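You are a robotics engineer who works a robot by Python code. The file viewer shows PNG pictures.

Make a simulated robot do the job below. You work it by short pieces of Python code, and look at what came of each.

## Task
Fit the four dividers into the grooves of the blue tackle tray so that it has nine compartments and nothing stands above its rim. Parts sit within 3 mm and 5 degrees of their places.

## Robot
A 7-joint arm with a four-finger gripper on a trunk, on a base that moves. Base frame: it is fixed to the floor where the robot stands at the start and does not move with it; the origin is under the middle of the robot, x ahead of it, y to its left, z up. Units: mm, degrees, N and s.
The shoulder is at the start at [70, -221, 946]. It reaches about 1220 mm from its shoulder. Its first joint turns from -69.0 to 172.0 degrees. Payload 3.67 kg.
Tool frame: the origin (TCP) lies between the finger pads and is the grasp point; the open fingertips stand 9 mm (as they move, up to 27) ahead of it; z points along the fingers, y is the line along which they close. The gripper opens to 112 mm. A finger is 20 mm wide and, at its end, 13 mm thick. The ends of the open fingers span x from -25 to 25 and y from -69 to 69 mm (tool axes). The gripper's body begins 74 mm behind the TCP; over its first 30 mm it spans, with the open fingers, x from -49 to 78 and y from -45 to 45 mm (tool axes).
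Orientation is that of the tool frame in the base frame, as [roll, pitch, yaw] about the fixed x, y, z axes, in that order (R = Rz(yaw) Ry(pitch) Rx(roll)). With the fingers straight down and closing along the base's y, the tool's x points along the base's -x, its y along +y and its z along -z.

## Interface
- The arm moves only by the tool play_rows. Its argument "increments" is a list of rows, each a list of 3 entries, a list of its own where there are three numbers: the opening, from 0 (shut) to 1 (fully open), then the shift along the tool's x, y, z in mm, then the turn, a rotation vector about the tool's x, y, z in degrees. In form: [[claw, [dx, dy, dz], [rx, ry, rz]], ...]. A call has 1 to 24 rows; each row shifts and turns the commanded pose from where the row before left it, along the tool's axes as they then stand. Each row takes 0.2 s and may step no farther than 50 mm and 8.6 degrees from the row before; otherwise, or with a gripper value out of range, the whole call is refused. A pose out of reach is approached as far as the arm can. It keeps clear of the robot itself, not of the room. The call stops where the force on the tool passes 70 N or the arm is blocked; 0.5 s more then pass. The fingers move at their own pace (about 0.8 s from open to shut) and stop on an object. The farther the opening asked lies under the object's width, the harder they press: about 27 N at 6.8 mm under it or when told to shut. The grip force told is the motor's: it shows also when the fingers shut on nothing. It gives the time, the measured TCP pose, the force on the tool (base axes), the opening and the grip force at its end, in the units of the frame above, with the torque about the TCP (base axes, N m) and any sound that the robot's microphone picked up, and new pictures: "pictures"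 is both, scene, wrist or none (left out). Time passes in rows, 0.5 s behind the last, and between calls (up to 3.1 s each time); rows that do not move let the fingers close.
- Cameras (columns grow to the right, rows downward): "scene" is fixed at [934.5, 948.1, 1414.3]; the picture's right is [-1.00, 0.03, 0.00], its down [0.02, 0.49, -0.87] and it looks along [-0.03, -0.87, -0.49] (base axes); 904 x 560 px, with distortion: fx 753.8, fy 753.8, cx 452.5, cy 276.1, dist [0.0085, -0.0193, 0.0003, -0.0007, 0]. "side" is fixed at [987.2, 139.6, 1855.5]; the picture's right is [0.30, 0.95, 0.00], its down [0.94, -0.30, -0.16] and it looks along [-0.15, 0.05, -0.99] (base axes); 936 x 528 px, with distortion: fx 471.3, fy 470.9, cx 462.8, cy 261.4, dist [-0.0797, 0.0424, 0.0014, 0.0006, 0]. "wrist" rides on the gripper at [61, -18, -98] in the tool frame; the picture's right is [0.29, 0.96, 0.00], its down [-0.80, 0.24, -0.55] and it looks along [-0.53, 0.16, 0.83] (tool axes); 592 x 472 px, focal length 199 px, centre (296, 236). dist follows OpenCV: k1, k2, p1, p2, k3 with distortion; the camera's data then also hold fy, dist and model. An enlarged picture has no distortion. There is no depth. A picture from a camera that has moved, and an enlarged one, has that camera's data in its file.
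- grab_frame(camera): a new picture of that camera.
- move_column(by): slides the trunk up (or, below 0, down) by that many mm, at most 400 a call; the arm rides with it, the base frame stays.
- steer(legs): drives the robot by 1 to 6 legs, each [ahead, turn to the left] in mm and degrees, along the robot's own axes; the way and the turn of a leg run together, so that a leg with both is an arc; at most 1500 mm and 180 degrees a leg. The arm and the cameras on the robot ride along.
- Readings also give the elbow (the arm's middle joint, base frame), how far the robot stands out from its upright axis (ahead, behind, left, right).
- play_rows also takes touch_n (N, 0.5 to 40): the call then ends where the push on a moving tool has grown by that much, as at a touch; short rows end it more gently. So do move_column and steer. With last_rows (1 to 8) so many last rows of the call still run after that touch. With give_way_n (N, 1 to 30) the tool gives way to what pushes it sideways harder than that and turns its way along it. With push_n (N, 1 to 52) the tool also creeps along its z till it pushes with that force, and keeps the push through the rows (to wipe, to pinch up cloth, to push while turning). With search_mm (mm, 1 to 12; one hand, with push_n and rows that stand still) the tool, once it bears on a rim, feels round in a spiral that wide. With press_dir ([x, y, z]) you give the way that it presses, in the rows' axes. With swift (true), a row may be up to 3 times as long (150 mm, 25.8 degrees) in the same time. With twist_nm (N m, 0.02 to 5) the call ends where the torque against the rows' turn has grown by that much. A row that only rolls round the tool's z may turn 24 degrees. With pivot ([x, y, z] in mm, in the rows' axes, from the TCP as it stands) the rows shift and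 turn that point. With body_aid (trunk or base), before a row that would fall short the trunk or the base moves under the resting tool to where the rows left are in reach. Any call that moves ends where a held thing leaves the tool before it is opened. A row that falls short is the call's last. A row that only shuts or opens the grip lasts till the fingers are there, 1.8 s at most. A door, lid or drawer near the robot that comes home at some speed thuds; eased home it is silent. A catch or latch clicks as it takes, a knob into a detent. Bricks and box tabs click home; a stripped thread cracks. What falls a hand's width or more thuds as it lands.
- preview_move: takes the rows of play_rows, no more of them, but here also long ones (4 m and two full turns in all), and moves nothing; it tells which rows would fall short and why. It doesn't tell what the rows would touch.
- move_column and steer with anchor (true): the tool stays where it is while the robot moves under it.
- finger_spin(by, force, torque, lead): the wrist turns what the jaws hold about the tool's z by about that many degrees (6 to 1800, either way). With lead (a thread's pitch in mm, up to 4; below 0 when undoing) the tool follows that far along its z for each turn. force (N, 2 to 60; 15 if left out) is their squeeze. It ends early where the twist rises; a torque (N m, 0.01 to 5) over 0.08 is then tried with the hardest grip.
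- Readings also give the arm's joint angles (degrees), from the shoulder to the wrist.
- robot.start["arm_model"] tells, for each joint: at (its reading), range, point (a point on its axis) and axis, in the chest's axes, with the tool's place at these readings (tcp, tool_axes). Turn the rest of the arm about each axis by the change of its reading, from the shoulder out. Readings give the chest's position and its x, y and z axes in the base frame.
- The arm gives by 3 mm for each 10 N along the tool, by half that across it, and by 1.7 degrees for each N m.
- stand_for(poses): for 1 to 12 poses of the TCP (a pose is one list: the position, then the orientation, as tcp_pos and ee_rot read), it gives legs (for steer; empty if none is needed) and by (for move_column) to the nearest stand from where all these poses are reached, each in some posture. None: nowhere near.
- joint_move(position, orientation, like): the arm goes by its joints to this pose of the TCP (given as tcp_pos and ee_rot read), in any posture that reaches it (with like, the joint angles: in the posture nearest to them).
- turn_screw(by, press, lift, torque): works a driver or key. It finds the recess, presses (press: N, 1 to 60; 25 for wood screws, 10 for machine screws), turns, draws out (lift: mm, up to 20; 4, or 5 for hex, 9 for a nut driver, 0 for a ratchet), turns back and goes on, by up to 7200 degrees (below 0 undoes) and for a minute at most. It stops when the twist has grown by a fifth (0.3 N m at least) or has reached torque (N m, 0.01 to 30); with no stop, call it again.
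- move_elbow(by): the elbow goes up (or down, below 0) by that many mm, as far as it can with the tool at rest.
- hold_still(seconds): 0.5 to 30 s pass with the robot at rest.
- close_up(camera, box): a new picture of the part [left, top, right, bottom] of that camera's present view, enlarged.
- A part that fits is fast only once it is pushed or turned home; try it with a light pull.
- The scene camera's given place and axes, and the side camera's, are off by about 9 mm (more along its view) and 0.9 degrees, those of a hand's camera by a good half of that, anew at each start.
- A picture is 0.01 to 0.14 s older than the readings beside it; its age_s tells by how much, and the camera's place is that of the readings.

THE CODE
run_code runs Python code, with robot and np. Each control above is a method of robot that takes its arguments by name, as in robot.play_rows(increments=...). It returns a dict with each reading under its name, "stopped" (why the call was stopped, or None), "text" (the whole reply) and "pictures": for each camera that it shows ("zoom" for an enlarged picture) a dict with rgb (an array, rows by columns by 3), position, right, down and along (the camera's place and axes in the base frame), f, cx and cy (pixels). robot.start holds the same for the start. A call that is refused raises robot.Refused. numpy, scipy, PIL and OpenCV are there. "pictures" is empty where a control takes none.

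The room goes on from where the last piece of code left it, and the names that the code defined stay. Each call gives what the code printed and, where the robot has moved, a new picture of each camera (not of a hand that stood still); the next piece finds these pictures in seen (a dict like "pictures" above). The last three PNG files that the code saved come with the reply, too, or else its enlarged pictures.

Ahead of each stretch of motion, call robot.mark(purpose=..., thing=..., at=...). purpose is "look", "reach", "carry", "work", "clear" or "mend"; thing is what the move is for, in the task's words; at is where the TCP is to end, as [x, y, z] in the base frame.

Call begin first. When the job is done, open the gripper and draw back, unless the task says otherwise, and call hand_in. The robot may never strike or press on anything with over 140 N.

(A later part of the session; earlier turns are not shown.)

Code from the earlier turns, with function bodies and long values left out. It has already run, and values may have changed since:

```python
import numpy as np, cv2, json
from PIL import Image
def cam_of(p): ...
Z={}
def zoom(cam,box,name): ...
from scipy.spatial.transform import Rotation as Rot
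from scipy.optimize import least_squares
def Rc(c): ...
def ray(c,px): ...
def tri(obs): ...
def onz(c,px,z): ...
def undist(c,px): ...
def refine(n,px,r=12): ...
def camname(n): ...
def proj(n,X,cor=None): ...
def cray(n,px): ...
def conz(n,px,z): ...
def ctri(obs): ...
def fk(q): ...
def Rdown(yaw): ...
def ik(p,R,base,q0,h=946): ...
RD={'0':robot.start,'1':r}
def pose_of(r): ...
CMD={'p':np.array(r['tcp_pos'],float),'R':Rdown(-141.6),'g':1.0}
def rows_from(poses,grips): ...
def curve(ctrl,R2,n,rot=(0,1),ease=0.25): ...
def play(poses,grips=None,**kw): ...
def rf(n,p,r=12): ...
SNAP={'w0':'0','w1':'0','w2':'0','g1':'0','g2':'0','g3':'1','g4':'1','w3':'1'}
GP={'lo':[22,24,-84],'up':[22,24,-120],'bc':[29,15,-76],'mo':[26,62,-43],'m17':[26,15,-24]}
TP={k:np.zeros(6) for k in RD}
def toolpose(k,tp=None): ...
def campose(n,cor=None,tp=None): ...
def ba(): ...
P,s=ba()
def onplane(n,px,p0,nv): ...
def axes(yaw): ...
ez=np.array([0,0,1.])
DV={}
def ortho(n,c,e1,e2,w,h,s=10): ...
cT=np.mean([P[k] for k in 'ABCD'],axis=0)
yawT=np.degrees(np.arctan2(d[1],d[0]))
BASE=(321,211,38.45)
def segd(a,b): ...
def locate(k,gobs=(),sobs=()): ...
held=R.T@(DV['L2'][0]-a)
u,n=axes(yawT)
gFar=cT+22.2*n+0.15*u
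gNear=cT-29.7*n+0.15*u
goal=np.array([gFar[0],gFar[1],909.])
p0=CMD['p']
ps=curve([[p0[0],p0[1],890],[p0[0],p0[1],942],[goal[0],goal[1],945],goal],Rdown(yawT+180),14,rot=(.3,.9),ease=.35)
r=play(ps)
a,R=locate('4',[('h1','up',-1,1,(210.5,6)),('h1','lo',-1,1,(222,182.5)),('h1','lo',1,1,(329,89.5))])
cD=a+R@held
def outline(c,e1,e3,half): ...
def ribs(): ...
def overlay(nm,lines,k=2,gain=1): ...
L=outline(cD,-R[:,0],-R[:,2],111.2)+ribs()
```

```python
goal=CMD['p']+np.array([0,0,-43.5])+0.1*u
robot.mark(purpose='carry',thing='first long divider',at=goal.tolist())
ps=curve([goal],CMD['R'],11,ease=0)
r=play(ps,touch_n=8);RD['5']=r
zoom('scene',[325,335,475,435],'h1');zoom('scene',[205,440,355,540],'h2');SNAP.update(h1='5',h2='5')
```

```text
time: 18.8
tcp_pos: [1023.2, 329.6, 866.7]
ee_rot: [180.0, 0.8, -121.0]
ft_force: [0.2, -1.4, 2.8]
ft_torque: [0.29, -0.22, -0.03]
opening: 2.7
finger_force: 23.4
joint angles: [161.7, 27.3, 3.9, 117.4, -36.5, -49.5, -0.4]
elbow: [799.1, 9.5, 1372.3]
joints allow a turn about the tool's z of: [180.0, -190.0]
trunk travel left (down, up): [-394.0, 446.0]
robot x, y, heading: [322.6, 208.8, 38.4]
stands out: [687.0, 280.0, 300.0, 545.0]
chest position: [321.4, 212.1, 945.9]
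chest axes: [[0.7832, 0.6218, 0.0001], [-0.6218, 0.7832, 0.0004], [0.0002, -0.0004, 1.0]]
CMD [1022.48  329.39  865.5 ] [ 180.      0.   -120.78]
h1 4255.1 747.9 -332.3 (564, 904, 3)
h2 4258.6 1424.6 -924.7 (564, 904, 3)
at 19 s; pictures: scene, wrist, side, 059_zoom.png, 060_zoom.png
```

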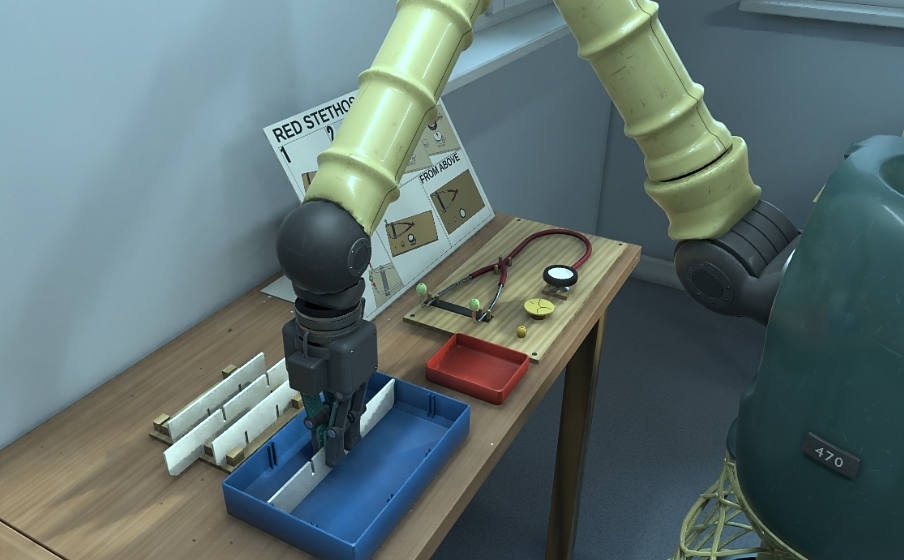

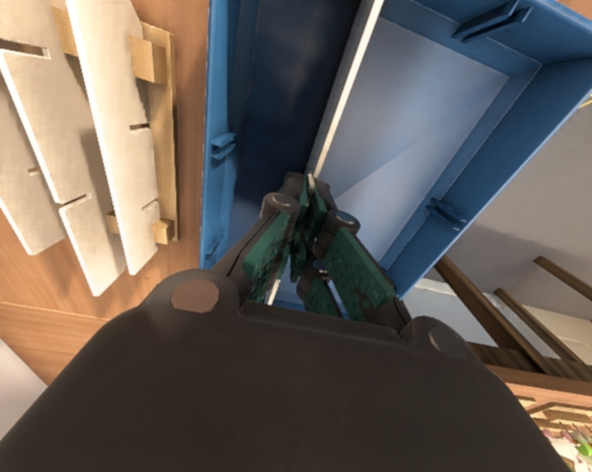

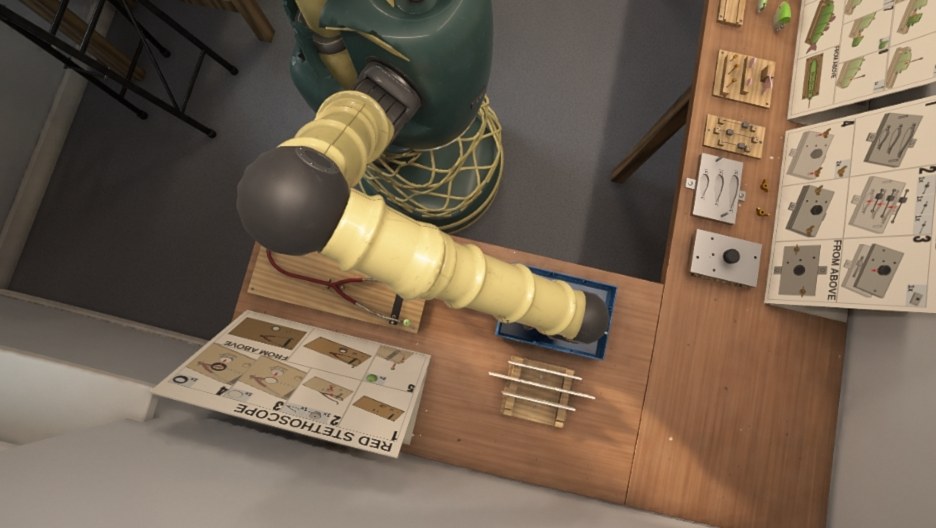

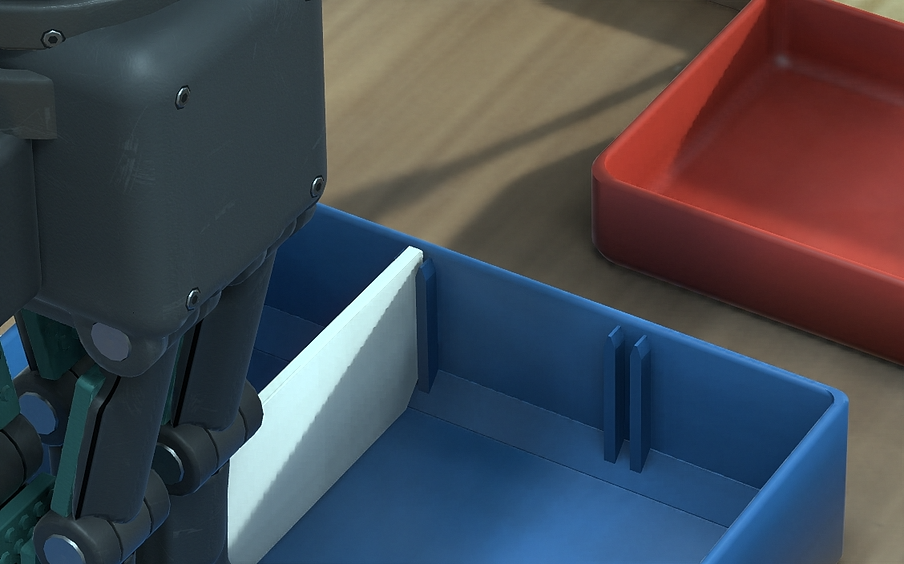

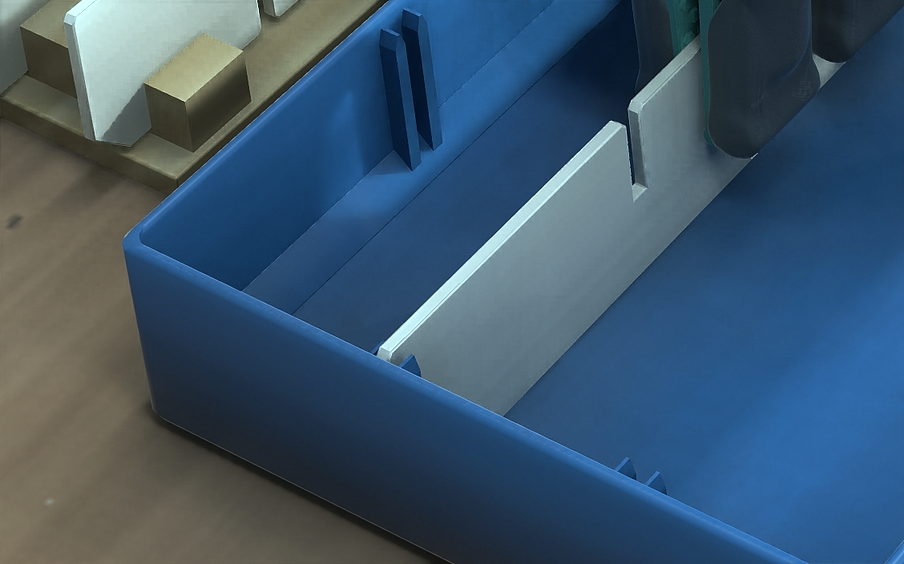

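```python
for nm,px in [('h1',(415.5,248)),('h2',(386.5,346))]:
    X=onplane(nm,px,gFar,n);print(nm,(X-gFar)@u,X[2])
a,R=locate('5',[('h1','up',-1,1,(183,97)),('h1','lo',-1,1,(194.5,299.5)),('h1','lo',1,1,(318,187))])
c=gFar.copy();c[2]=863
L=outline(c,u,ez,111.2)+ribs()
Image.fromarray(np.hstack([overlay('h1',L,3,1.2)[600:1400,1000:1500],overlay('h2',L,3,1.2)[600:1400,1000:1600]])).save('o1.png')
Image.fromarray(np.hstack([overlay('h1',[],3,1.2)[600:1400,1000:1500],overlay('h2',[],3,1.2)[600:1400,1000:1600]])).save('o2.png')
# floor height from the foot of the ribs
for px in [(614,463),(641,472)]:
    X=onplane('h1',px,cT-107.55*u,u);print('rib foot',(X-cT)@n,X[2])
for px in [(560,416),(700,468)]:
    X=onplane('h1',px,cT-111.55*u,u);print('wall foot',(X-cT)@n,X[2])
for px in [(560,288),(700,338)]:
    X=onplane('h1',px,cT-113.3*u,u);print('rim',(X-cT)@n,X[2])
```

```text
h1 -111.5173417612301 864.3535212206936
h2 109.6272009260781 865.4263230927471
tool [1022.96  329.21  867.13] [ 179.97    0.78 -120.99] res [ 0.49 -0.07 -0.56  0.07  0.03  0.05]
rib foot -28.018088254551174 830.312149632546
rib foot -34.47614075034458 830.614642431403
wall foot -12.619967029222904 833.6038078711156
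wall foot -46.18595020172753 833.6420096322331
rim -11.804981511663955 865.6873432300322
rim -44.83814282408897 865.7221630471968
at 19 s; pictures: o1.png, o2.png
```

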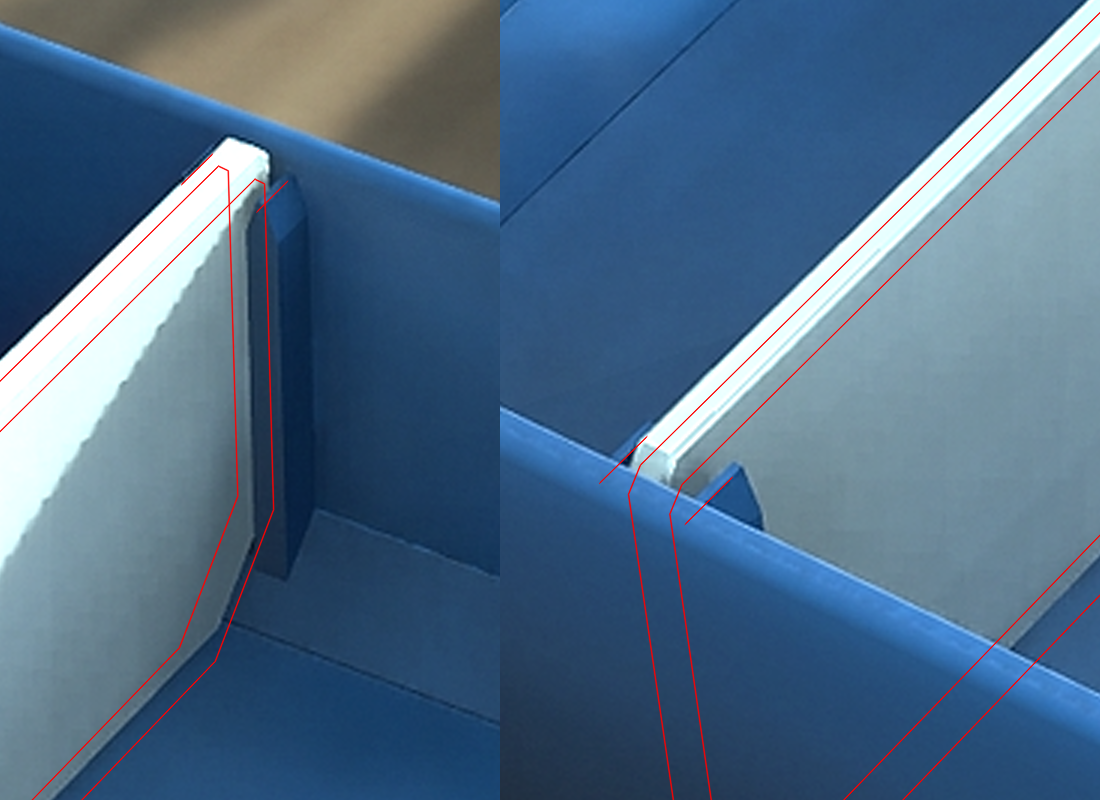

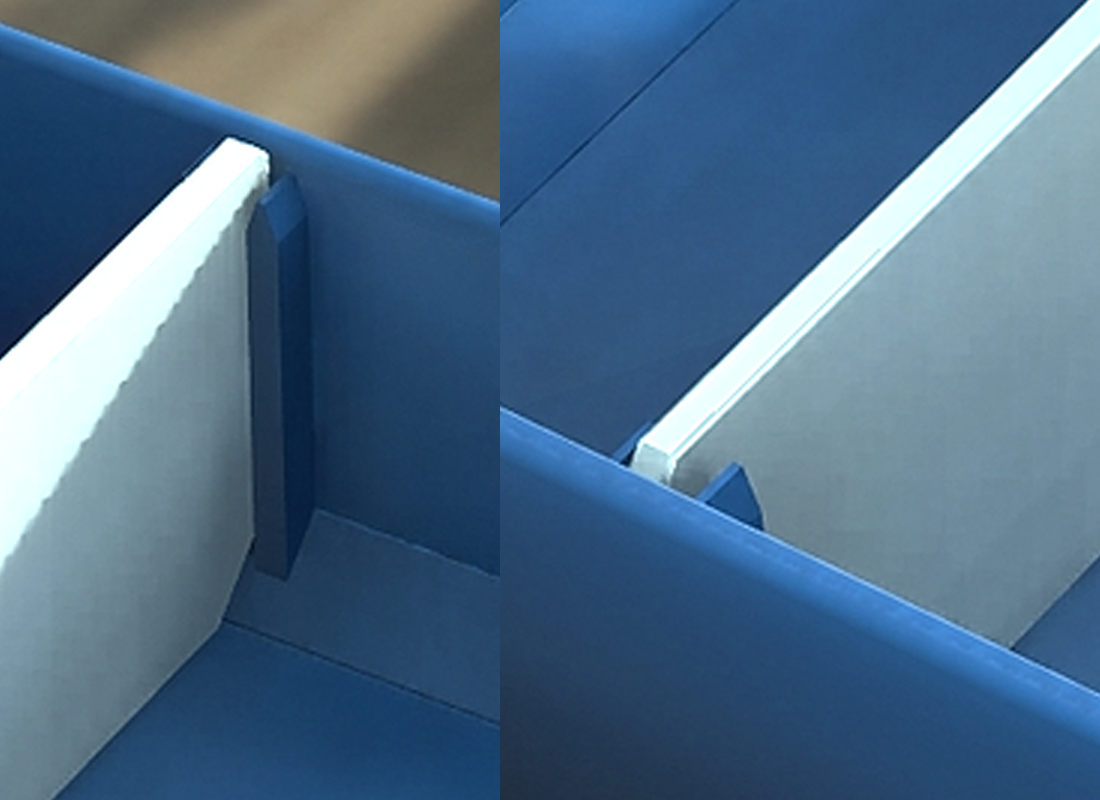

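```python
goal=CMD['p']+np.array([0,0,-3.5])
robot.mark(purpose='work',thing='first long divider',at=goal.tolist())
r=play(curve([goal],CMD['R'],2,ease=0));RD['6']=r
zoom('scene',[325,335,475,435],'h1');zoom('scene',[205,440,355,540],'h2');SNAP.update(h1='6',h2='6')
Image.fromarray(np.hstack([overlay('h1',L,3,1.2)[600:1400,1000:1500],overlay('h2',L,3,1.2)[600:1400,1000:1600]])).save('o1.png')
```

```text
time: 19.4
tcp_pos: [1023.2, 329.9, 866.2]
ee_rot: [-179.9, 0.6, -120.8]
ft_force: [1.3, -2.0, 9.2]
ft_torque: [0.22, -0.21, -0.01]
opening: 2.7
finger_force: 23.5
joint angles: [161.5, 27.2, 3.9, 117.4, -36.5, -49.5, -0.4]
elbow: [801.2, 8.6, 1373.7]
joints allow a turn about the tool's z of: [190.0, -190.0]
trunk travel left (down, up): [-394.0, 446.0]
robot x, y, heading: [322.6, 208.8, 38.4]
stands out: [688.0, 280.0, 300.0, 543.0]
chest position: [320.5, 210.3, 945.8]
chest axes: [[0.7832, 0.6218, 0.0004], [-0.6218, 0.7832, 0.0002], [-0.0002, -0.0004, 1.0]]
CMD [1022.48  329.39  862.  ] [ 180.      0.   -120.78]
h1 4255.1 747.9 -332.3 (564, 904, 3)
h2 4258.6 1424.6 -924.7 (564, 904, 3)
at 19 s; pictures: scene, wrist, side, o1.png
```

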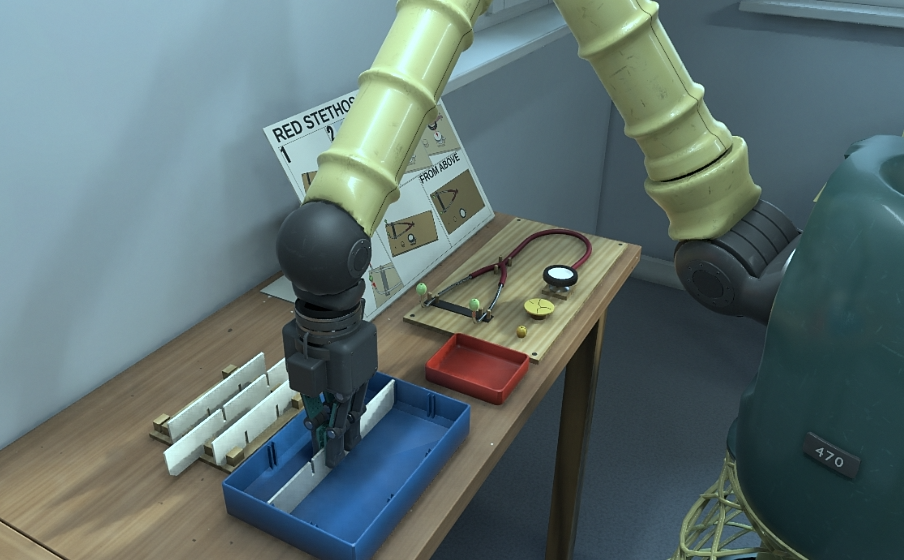

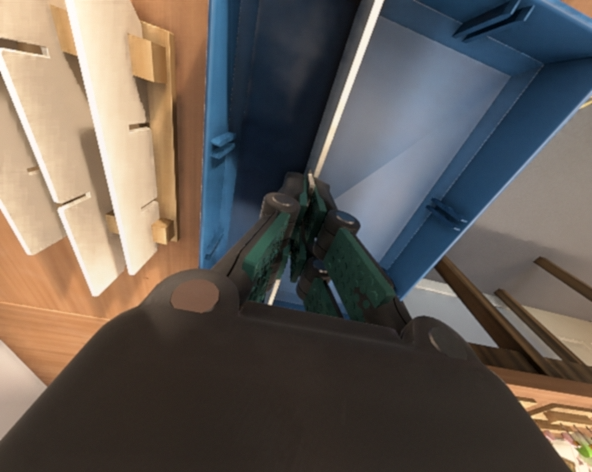

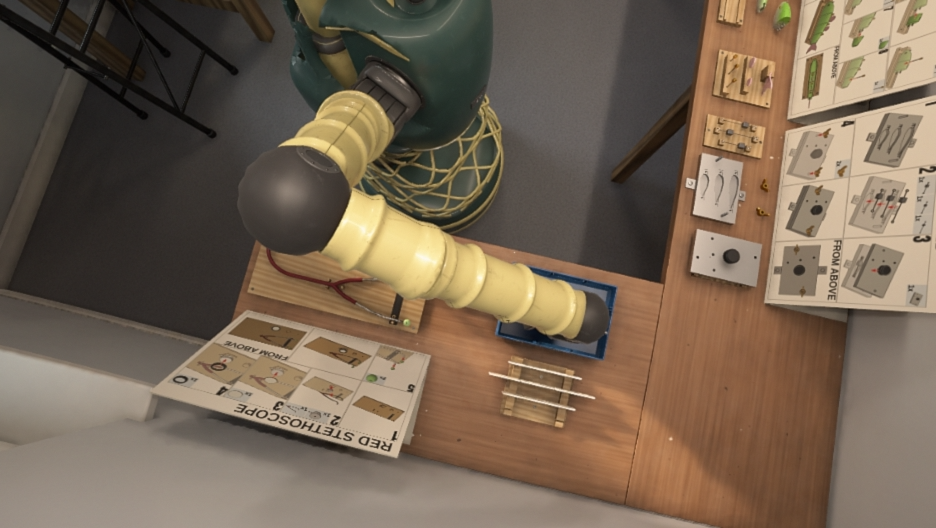

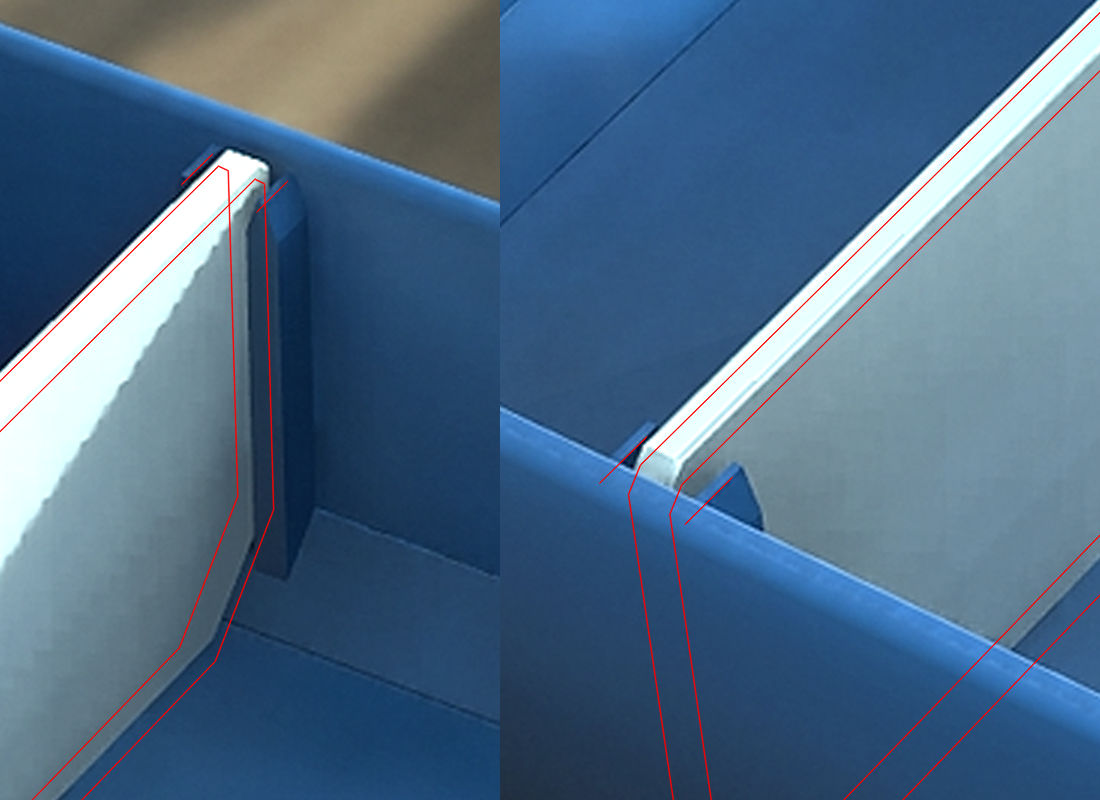

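```python
CMD['p']=CMD['p']+[0.6,0.9,0.6]
cL1=DV['L1'][0];cS1=DV['S1'][0]
def at(c,z):return np.array([c[0],c[1],z],float)
for mid in (149.2,329.2):
    seq=[(at(gFar,915),Rdown(239.2)),(at(cL1,915),Rdown(239.2)),(at(cL1,868),Rdown(239.2)),(at(cL1,935),Rdown(239.2)),(at((cL1+gNear)/2,940),Rdown(mid)),(at(gNear,930),Rdown(59.2)),(at(gNear,862),Rdown(59.2)),(at(gNear,915),Rdown(59.2)),(at(cS1,915),Rdown(59.2)),(at(cS1,868),Rdown(59.2))]
    print(mid,robot.preview_move(increments=rows_from(seq,[0]*len(seq)))['text'])
q=np.array(r['joint angles'])
for j2 in (27,15,5):
  for p_,y_,j7 in [(at(cL1,868),239.2,-20),(at(gNear,930),59.2,160),(at(gNear,865),59.2,160),(at(cS1,868),59.2,160)]:
    q0=q.copy();q0[1]=j2;q0[4]=-36+(27-j2)*1.3;q0[2]=4-(27-j2)*.8;q0[6]=j7;print(j2,ik(p_,Rdown(y_),BASE,q0))
```

```text
149.2 every row is in reach
329.2 every row is in reach
27 (array([158.72,  30.39,  -4.26, 105.15, -33.37, -53.61, -15.75]), np.float64(0.000296542694880068), array([ 832.  ,   -4.46, 1349.65]))
27 (array([167.31,  16.72,   2.5 , 118.18, -21.75, -51.39, 172.  ]), np.float64(0.0005659274942609898), array([ 718.94,   55.63, 1424.43]))
27 (array([162.37,  15.5 ,   0.98, 120.93, -22.24, -43.26, 172.  ]), np.float64(0.0007234136257671696), array([ 745.44,   89.05, 1412.78]))
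27 (array([159.58,  28.58,  -3.48, 108.31, -32.7 , -52.04, 166.5 ]), np.float64(0.00020970227273973748), array([ 820.39,    5.09, 1360.42]))
15 (array([157.66,  22.92, -10.15, 105.15, -22.09, -49.83, -24.88]), np.float64(0.00034709403917438514), array([ 810.75,   51.36, 1373.17]))
15 (array([167.38,  11.85,  -0.84, 118.18, -14.95, -49.74, 165.58]), np.float64(0.0001770135620062665), array([ 694.95,   88.54, 1434.66]))
15 (array([162.35,  11.76,  -1.46, 120.93, -16.16, -41.94, 166.4 ]), np.float64(0.0003116716407558576), array([ 727.78,  115.21, 1420.  ]))
15 (array([158.67,  21.06,  -9.17, 108.31, -21.36, -48.34, 157.07]), np.float64(0.00022686361979837755), array([ 796.82,   60.93, 1383.09]))
5 (array([156.34,  17.25, -14.6 , 105.15, -12.55, -47.97, -32.79]), np.float64(0.0004790766409528785), array([ 795.22,   97.04, 1384.3 ]))
5 (array([167.06,   5.66,  -5.04, 118.18,  -5.8 , -48.54, 156.91]), np.float64(0.00012596256606719206), array([ 665.57,  132.75, 1441.97]))
5 (array([162.03,   6.17,  -5.06, 120.93,  -6.54, -40.76, 157.48]), np.float64(0.00027562274499209346), array([ 701.94,  155.67, 1426.31]))
5 (array([157.47,  15.37, -13.46, 108.31, -11.81, -46.55, 148.94]), np.float64(0.0003775222402142024), array([ 779.56,  106.34, 1393.56]))
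at 19 s; pictures: scene, wrist, side
```

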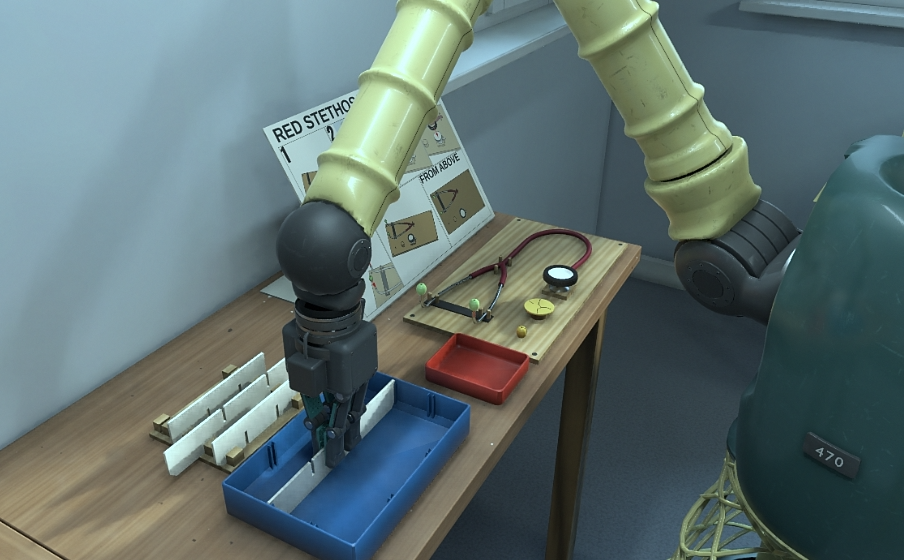

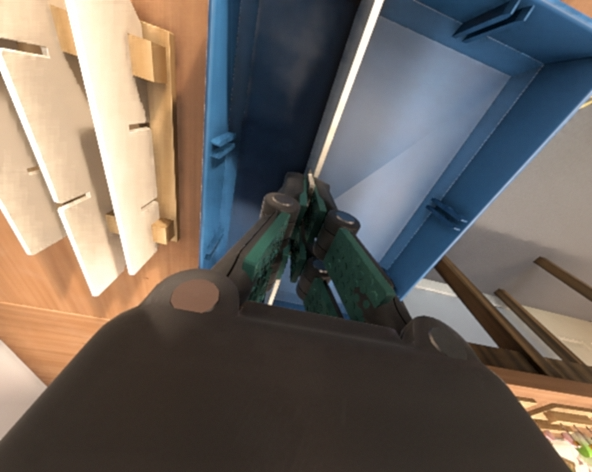

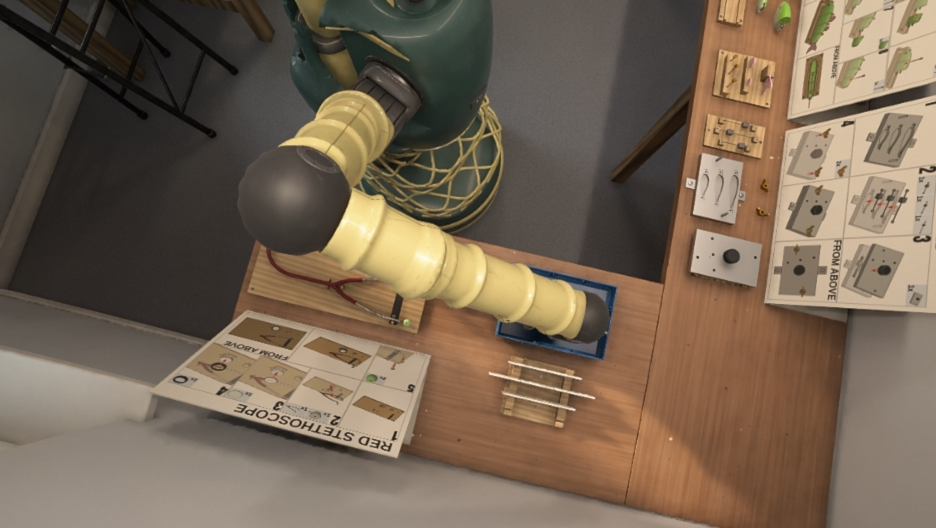

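```python
G=17/112
def release(thing,ease,ztop=900):
    p0=CMD['p'].copy();R=CMD['R'];robot.mark(purpose='clear',thing=thing,at=at(p0,ztop).tolist())
    p1=p0+[0,0,ease];zs=p1[2]+(ztop-p1[2])*np.array([.2,.62,1])
    return play([(p1,R),(p1,R)]+[(at(p0,z),R) for z in zs],[0]+[G]*4)
r=release('first long divider',3)
goal=at(cL1+0.2*u,867);p0=CMD['p'].copy()
robot.mark(purpose='reach',thing='second long divider',at=goal.tolist())
ps=curve([at(p0*.8+goal*.2,920),at(goal,922),at(goal,890),goal],Rdown(239.25),10,ease=.35)
r=play(ps,G)
assert np.linalg.norm(np.array(r['tcp_pos'])-goal)<3 and np.linalg.norm(r['ft_force'])<3
r=play([ps[-1]],0);RD['7']=r
zoom('scene',[140,300,350,480],'g8');zoom('wrist',[150,0,440,330],'w10');SNAP.update(g8='7',w10='7')
```

```text
time: 21.2
tcp_pos: [1022.1, 329.7, 899.1]
ee_rot: [179.8, -0.1, -121.0]
ft_force: [1.2, 0.4, 0.6]
ft_torque: [0.02, 0.0, -0.03]
opening: 16.8
finger_force: 0.0
joint angles: [163.8, 27.1, 4.5, 115.8, -34.5, -53.9, -1.8]
elbow: [789.3, 1.2, 1381.1]
joints allow a turn about the tool's z of: [180.0, -190.0]
trunk travel left (down, up): [-394.0, 446.0]
robot x, y, heading: [322.6, 208.8, 38.5]
stands out: [689.0, 280.0, 300.0, 543.0]
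chest position: [321.0, 210.4, 945.6]
chest axes: [[0.7831, 0.6219, -0.0002], [-0.6219, 0.7831, 0.0005], [0.0004, -0.0003, 1.0]]
CMD [1023.08  330.29  900.  ] [ 180.      0.   -120.78]
time: 23.5
tcp_pos: [1137.6, 259.5, 864.8]
ee_rot: [179.8, -0.2, -121.0]
ft_force: [0.9, 0.3, -0.2]
ft_torque: [0.0, -0.04, -0.03]
opening: 16.8
finger_force: 0.0
joint angles: [158.8, 34.5, -0.9, 105.1, -38.8, -56.4, -11.4]
elbow: [841.9, -31.4, 1329.7]
joints allow a turn about the tool's z of: [250.0, -180.0]
trunk travel left (down, up): [-394.0, 446.0]
robot x, y, heading: [322.6, 208.8, 38.4]
stands out: [731.0, 280.0, 300.0, 603.0]
chest position: [321.4, 210.7, 945.4]
chest axes: [[0.7832, 0.6218, -0.0002], [-0.6218, 0.7832, 0.0005], [0.0005, -0.0003, 1.0]]
CMD [1139.65  259.32  867.  ] [ 180.      0.   -120.75]
Traceback (most recent call last):
  File "code28", line 12, in <module>
    assert np.linalg.norm(np.array(r['tcp_pos'])-goal)<3 and np.linalg.norm(r['ft_force'])<3
           ^^^^^^^^^^^^^^^^^^^^^^^^^^^^^^^^^^^^^^^^^^^^^^^^^^^^^^^^^^^^^^^^^^^^^^^^^^^^^^^^^
AssertionError
at 24 s; pictures: scene, wrist, side
```

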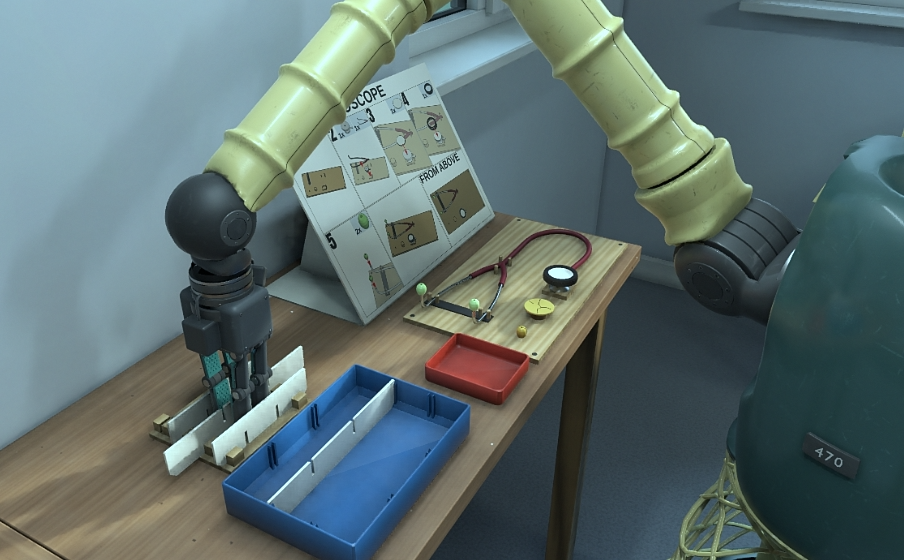

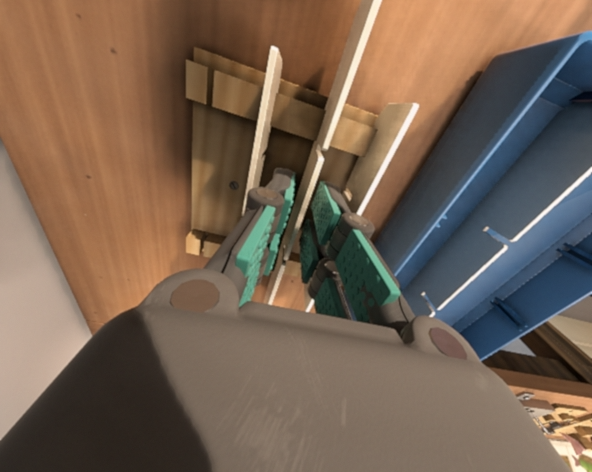

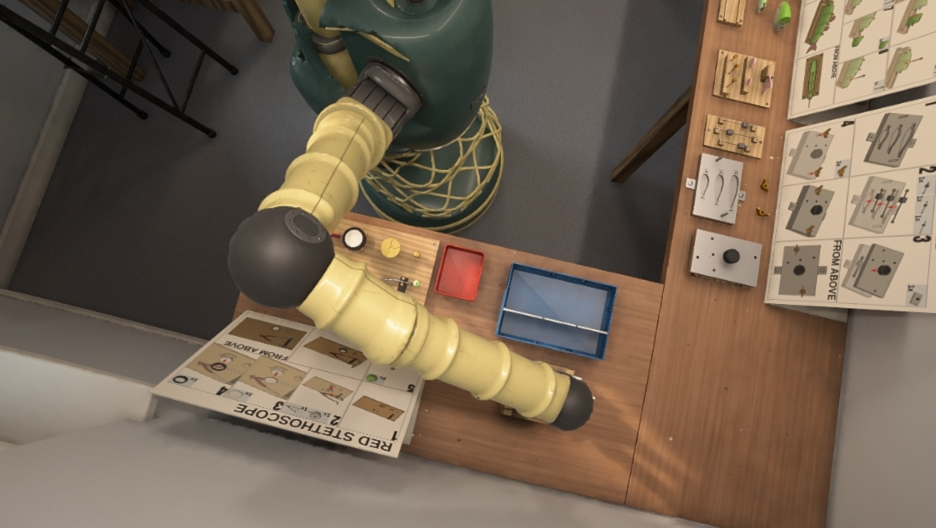

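```python
RD['7']=r
zoom('scene',[160,265,330,375],'g8');zoom('wrist',[50,0,330,223],'w10');SNAP.update(g8='7',w10='7')
zoom('side',[480,280,636,368],'h3')
def find_screw(nm,pred,R=9):
    g=cv2.cvtColor(np.ascontiguousarray(Z[nm]['rgb']),cv2.COLOR_RGB2GRAY).astype(np.float32)
    gx=cv2.Sobel(g,cv2.CV_32F,1,0);gy=cv2.Sobel(g,cv2.CV_32F,0,1);m=np.sqrt(np.hypot(gx,gy))
    sg=Z[nm]['f']/850*1.6;m=cv2.GaussianBlur(m,(0,0),sg)
    x,y=int(round(pred[0])),int(round(pred[1]));w=m[y-R:y+R+1,x-R:x+R+1];j,i=np.unravel_index(w.argmax(),w.shape);return (x-R+i,y-R+j)
a,R=toolpose('7')
for g,sx in [('up',-1),('up',1),('lo',-1),('lo',1)]:
    pr=proj('g8',a+R@(GP[g]*[sx,1,1]));print(g,sx,pr,find_screw('g8',pr))
for k in ['t8','t9','t10','rs']:print(k,proj('w10',P[k]))
```

```text
g8 3869.2 1515.4 56.9 (564, 904, 3)
w10 421.7 520.1 499.0 (472, 592, 3)
h3 2775.0 -98.9 -110.0 (526, 936, 3)
up -1 [439.5  263.14] (np.int64(431), np.int64(254))
up 1 [568.03 176.36] (np.int64(560), np.int64(167))
lo -1 [465.73 437.5 ] (np.int64(457), np.int64(428))
lo 1 [590.16 346.65] (np.int64(582), np.int64(338))
t8 [120.91 105.17]
t9 [46.05 30.31]
t10 [ 71.64 374.92]
rs [381.63 393.44]
at 24 s; pictures: 072_zoom.png, 073_zoom.png, 074_zoom.png
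```

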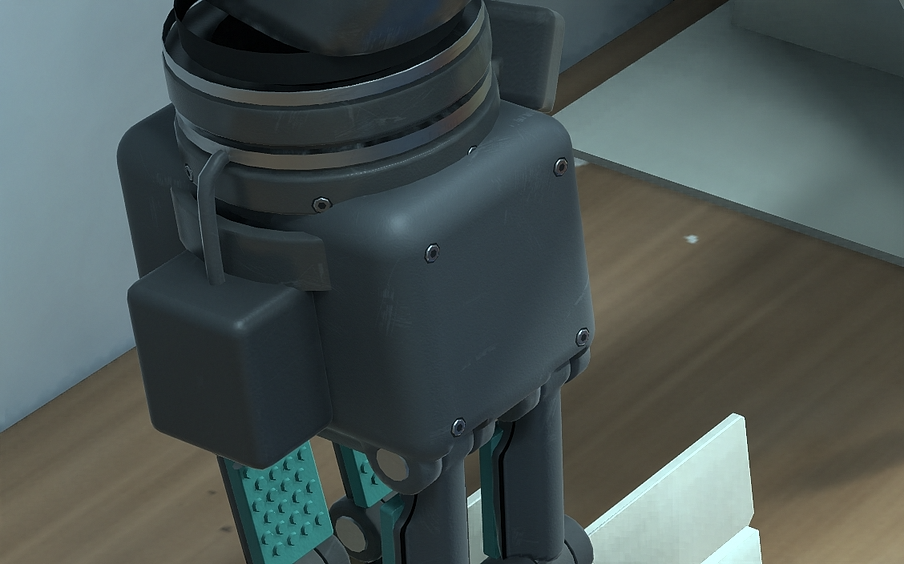

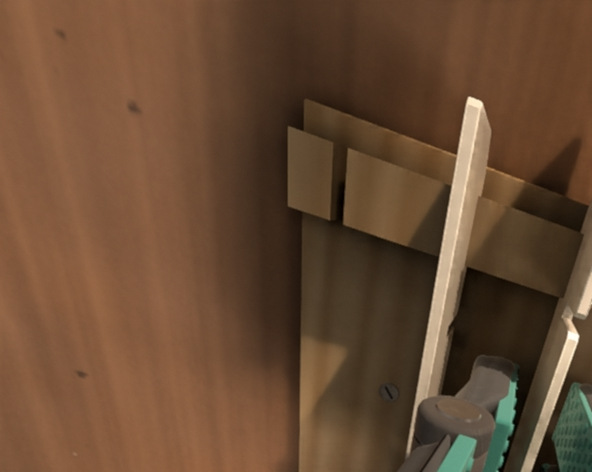

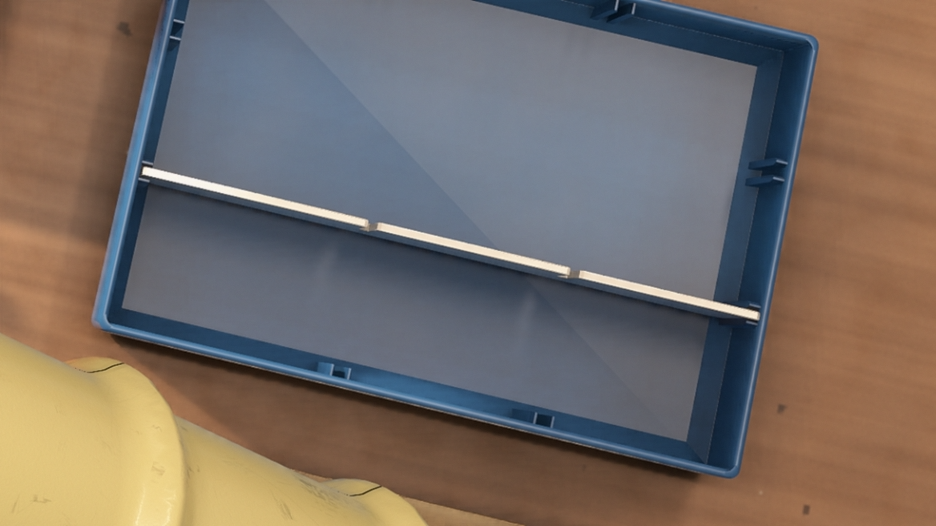

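```python
a,R=locate('7',[('g8','up',-1,1,(432.7,253)),('g8','up',1,1,(561.3,166.5)),('g8','lo',-1,1,(459,427)),('g8','lo',1,1,(583.5,337))],[('w10','t8',(134,107.5)),('w10','t9',(60.5,34.5)),('w10','t10',(82,374)),('w10','rs',(388.5,392))])
print('L1 in tool',R.T@(cL1-a), 'vs CMD',a-CMD['p'])
cT0=cT.copy();yawT0=yawT;u0,n0=axes(yawT0)
def tray_shift(nm,refs=('sd1','sd2'),show=True):
    # match rectified rim patches against the first pictures
    out=[]
    for a_,b_ in [(-108,-29.7),(108,-29.7),(-27.85,-73),(45,-73),(-27.85,73),(45,73),(-111,76),(111,76),(111,-76),(-111,-76)]:
        c=at(cT0+a_*u0+b_*n0,863)
        def inside(m,mg):
            p=proj(m,c);h,w=Z[m]['rgb'].shape[:2];return mg<p[0]<w-mg and mg<p[1]<h-mg
        rf_=[m for m in refs if inside(m,28)]
        if not rf_ or not inside(nm,26):continue
        def gr(m,w):
            g=cv2.cvtColor(ortho(m,c,u0,n0,w,w,10),cv2.COLOR_RGB2GRAY).astype(np.float32);g=cv2.GaussianBlur(g,(0,0),1.5);return np.hypot(cv2.Sobel(g,cv2.CV_32F,1,0),cv2.Sobel(g,cv2.CV_32F,0,1))
        m=cv2.matchTemplate(gr(nm,22),gr(rf_[0],14),cv2.TM_CCOEFF_NORMED);j,i=np.unravel_index(m.argmax(),m.shape)
        out.append((a_,b_,(i-40)/10,(j-40)/10,m.max()))
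    out=np.array(out)
    if show:print(out)
    o=out[out[:,4]>.7];A=np.array([[1,0,x[1]] for x in o]+[[0,1,-x[0]] for x in o]);b=np.concatenate([o[:,2],o[:,3]])
    s=least_squares(lambda x:A@x-b,np.zeros(3),loss='soft_l1',f_scale=.1).x;print('du,dn,dyaw',s[0],s[1],np.degrees(s[2]))
    return cT0+s[0]*u0+s[1]*n0,yawT0+np.degrees(s[2])
cT,yawT=tray_shift('h3');u,n=axes(yawT);gFar=cT+22.2*n+0.15*u;gNear=cT-29.7*n+0.15*u;print(cT,yawT,gNear)
```

```text
tool [1139.06  258.79  866.73] [ 179.84   -0.13 -120.96] res [-0.07 -0.31  0.08 -0.06 -0.24  0.49 -0.08  0.12 -0.41  0.43  0.38 -0.02 -0.27 -0.37 -0.47  0.23]
L1 in tool [-0.55 -0.24  1.73] vs CMD [-0.59 -0.52 -0.27]
[[-108.    -29.7    -0.8     0.2     0.96]
 [ 108.    -29.7    -1.      0.2     0.97]
 [ -27.85   73.     -0.8     0.3     0.96]
 [  45.     73.     -0.8     0.3     0.85]
 [-111.     76.     -0.8     0.2     0.97]
 [ 111.     76.     -0.8     0.3     0.92]
 [ 111.    -76.     -1.      0.2     0.97]]
du,dn,dyaw -0.8466983863705944 0.24619473465502664 0.012522480425602533
[1003.06  339.68  864.04] 59.23694601494325 [977.62 355.   864.04]
at 24 s; pictures: none, as the robot has not moved
```

```python
CMD['p']=a.copy();CMD['R']=R.copy();held=R.T@(cL1-a);held[1]=0
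r=play([(a,R)],0)
assert 1.5<r['opening']<4
p0=CMD['p'].copy()
Rg=Rot.from_euler('xyz',[180,-0.13,yawT],degrees=True).as_matrix()
goal=at(gNear-Rg@held,910)
robot.mark(purpose='carry',thing='second long divider',at=goal.tolist())
r=play(curve([at(p0,920)],R,4,ease=.3))
ps=curve([at(p0*.85+goal*.15,935),at(p0*.1+goal*.9,932),goal],Rdown(239),24,ease=.12)
tt=(np.arange(24)+.5)/24;v=np.minimum(1,np.minimum(tt,1-tt)/.12);s_=np.cumsum(v)/v.sum()
ps=[(p_,Rot.from_euler('xyz',[179.84+.16*k,-0.13,239.04+(yawT-239.04)*k],degrees=True).as_matrix()) for (p_,_),k in zip(ps,s_)]
pv=robot.preview_move(increments=rows_from(ps,[0]*24))['text'];print(pv);assert 'every row' in pv
r=play(ps);RD['8']=r
zoom('scene',[335,305,485,435],'h1');zoom('scene',[250,440,400,550],'h2');zoom('side',[480,262,636,350],'h3');SNAP.update(h1='8',h2='8',h3='8')
```

```text
time: 24.3
tcp_pos: [1139.0, 259.2, 866.5]
ee_rot: [179.8, -0.1, -120.7]
ft_force: [0.9, 0.0, 1.7]
mean force: [0.86, 0.0, 0.62]
ft_torque: [-0.01, -0.02, 0.02]
opening: 2.7
finger_force: 23.3
joint angles: [158.8, 34.5, -0.9, 105.0, -38.8, -56.4, -11.5]
elbow: [843.8, -34.1, 1334.0]
joints allow a turn about the tool's z of: [250.0, -180.0]
trunk travel left (down, up): [-394.0, 446.0]
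robot x, y, heading: [322.6, 208.8, 38.5]
stands out: [731.0, 280.0, 300.0, 602.0]
chest position: [321.4, 210.7, 945.4]
chest axes: [[0.7831, 0.6218, -0.0002], [-0.6218, 0.7831, 0.0006], [0.0005, -0.0003, 1.0]]
CMD [1139.06  258.79  866.73] [ 179.84   -0.13 -120.96]
time: 25.6
tcp_pos: [1140.3, 258.7, 920.3]
ee_rot: [179.8, -0.2, -120.9]
ft_force: [-0.4, 0.3, -0.6]
ft_torque: [-0.04, 0.02, -0.01]
opening: 2.7
finger_force: 23.4
joint angles: [162.1, 34.1, 0.1, 103.0, -37.2, -61.8, -12.4]
elbow: [825.7, -43.6, 1342.9]
joints allow a turn about the tool's z of: [250.0, -180.0]
trunk travel left (down, up): [-394.0, 446.0]
robot x, y, heading: [322.6, 208.8, 38.5]
stands out: [728.0, 280.0, 300.0, 599.0]
chest position: [321.4, 210.8, 945.8]
chest axes: [[0.7831, 0.6219, -0.0003], [-0.6219, 0.7831, 0.0005], [0.0005, -0.0002, 1.0]]
CMD [1139.06  258.79  920.  ] [ 179.84   -0.13 -120.96]
every row is in reach
time: 30.7
tcp_pos: [978.5, 354.5, 907.6]
ee_rot: [179.9, -0.3, 59.4]
ft_force: [0.1, 0.3, -0.6]
ft_torque: [0.02, -0.02, 0.03]
opening: 2.7
finger_force: 23.9
joint angles: [161.1, -15.0, -20.1, 119.4, 26.6, -49.9, 126.0]
elbow: [591.3, 302.1, 1414.9]
joints allow a turn about the tool's z of: [0.0, -360.0]
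trunk travel left (down, up): [-394.0, 446.0]
robot x, y, heading: [322.6, 208.8, 38.5]
stands out: [679.0, 280.0, 300.0, 363.0]
chest position: [321.2, 210.8, 945.6]
chest axes: [[0.7831, 0.6219, -0.0001], [-0.6219, 0.7831, 0.0003], [0.0003, -0.0002, 1.0]]
CMD [977.9  355.47 910.  ] [180.    -0.13  59.24]
h1 3273.0 636.3 -125.4 (564, 904, 3)
h2 3869.2 1105.1 -840.1 (564, 904, 3)
h3 2780.4 -99.5 -3.1 (526, 936, 3)
at 31 s; pictures: scene, wrist, side, 079_zoom.png, 080_zoom.png, 081_zoom.png
```

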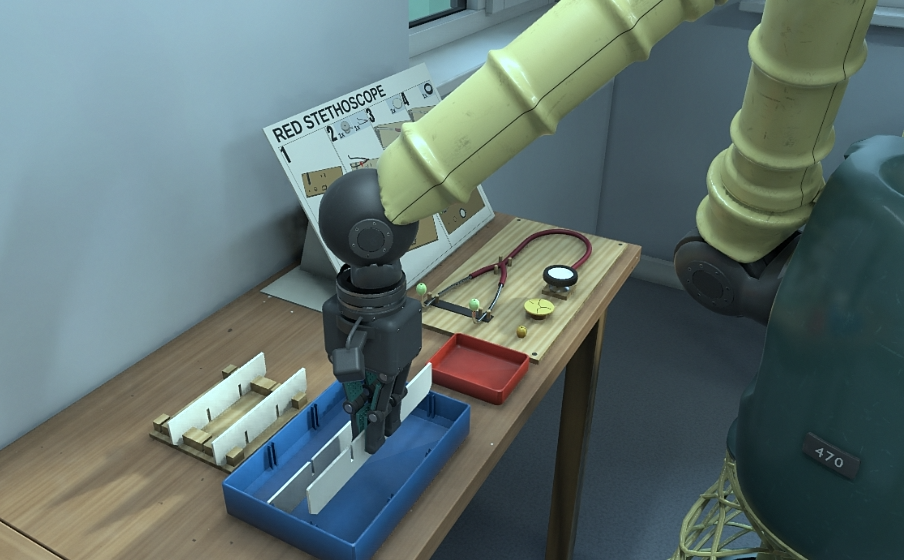

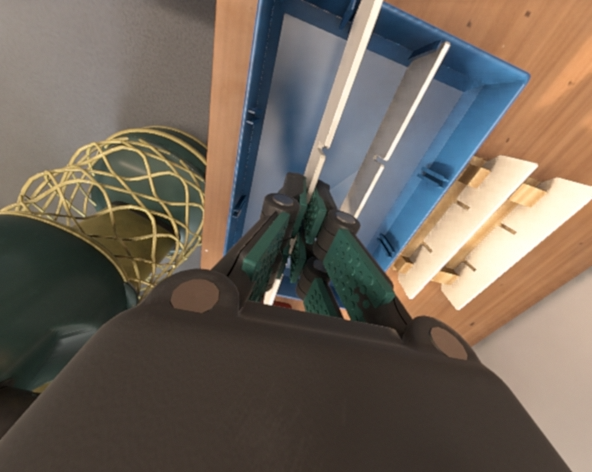

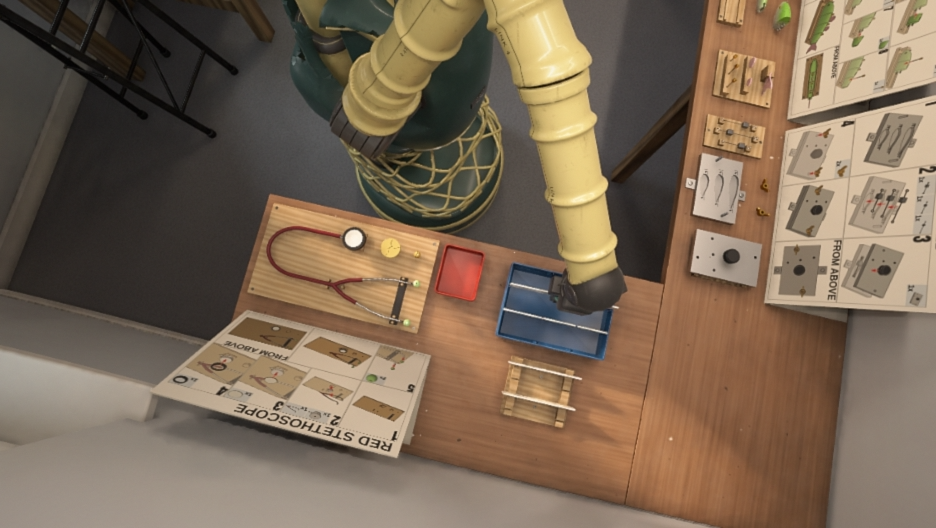

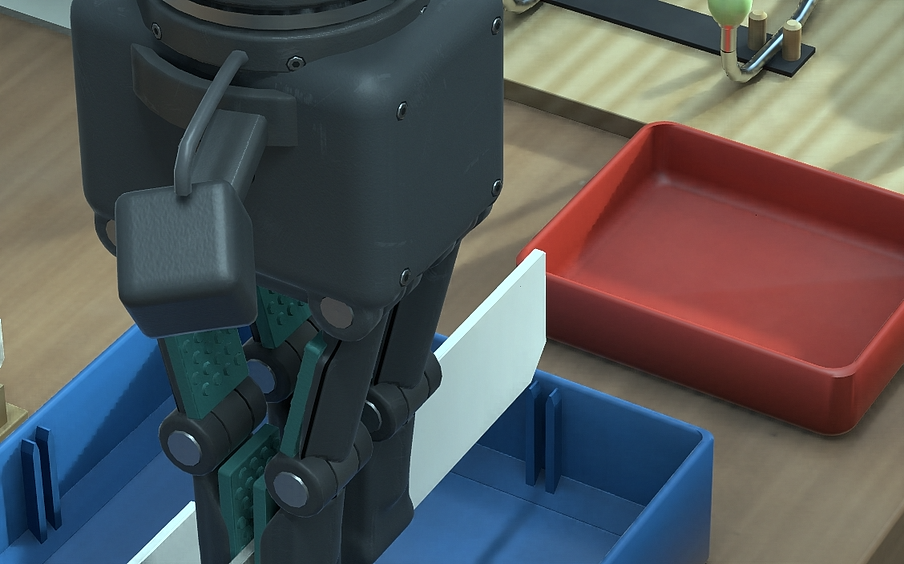

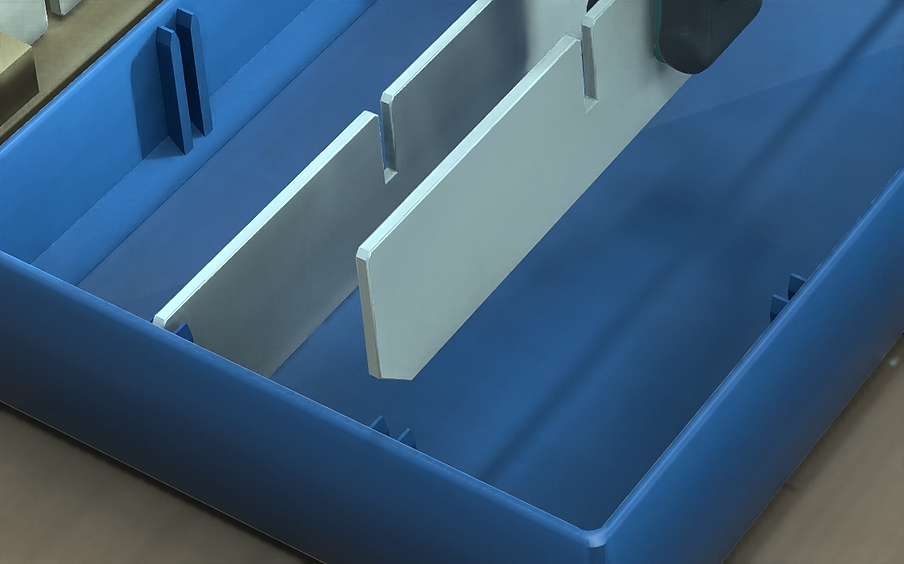

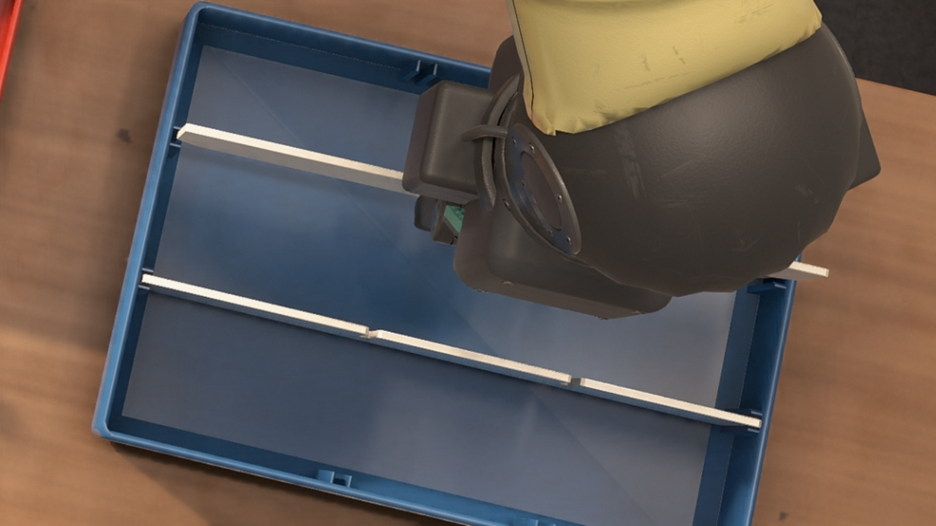

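```python
zoom('wrist',[300,0,540,192],'w11');SNAP['w11']='8'
a,R=locate('8',[('h1','up',1,-1,(403,111)),('h1','up',-1,-1,(497,26)),('h1','lo',1,-1,(405.5,276.5)),('h1','lo',-1,-1,(497.3,188))])
cD=a+R@held;print('divider rel groove u,n',(cD-gNear)@u,(cD-gNear)@n,cD[2])
for o in ([('h1',(539,251.5)),('h3',(187,127))],[('h2',(365,248)),('h3',(827,272.5))],[('h2',(162,314)),('h3',(758,424))]):
    X,e=ctri(o);print((X-gNear)@u,(X-gNear)@n,X[2],e)
L=outline(cD,R[:,0],-R[:,2],111.2)+ribs()
Image.fromarray(np.hstack([overlay('h1',L,3)[650:1450,1400:1900],overlay('h2',L,3)[650:1450,950:1450]])).save('o1.png')
Image.fromarray(np.hstack([overlay('h3',L,5)[500:900,750:1250],overlay('h3',L,5)[1200:1600,3750:4250]])).save('o2.png')
Image.fromarray(overlay('w11',L,2,1.2)).save('o3.png')
```

```text
w11 490.3 -8.8 580.2 (472, 592, 3)
tool [978.22 353.51 908.17] [179.88  -0.32  59.41] res [-0.37 -0.36  0.1  -0.36  0.17  0.89  0.09 -0.05]
divider rel groove u,n -1.5117082552119177 1.2888096238662652 906.435035204133
-109.93737375192333 1.338555187718132 906.3172175943612 [0.15 0.15]
110.85356478823215 0.2632604244063839 908.1787744772104 [0.26 0.26]
110.15537166045208 52.434478285571 864.8479658340582 [0.32 0.32]
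at 31 s; pictures: o1.png, o2.png, o3.png
```

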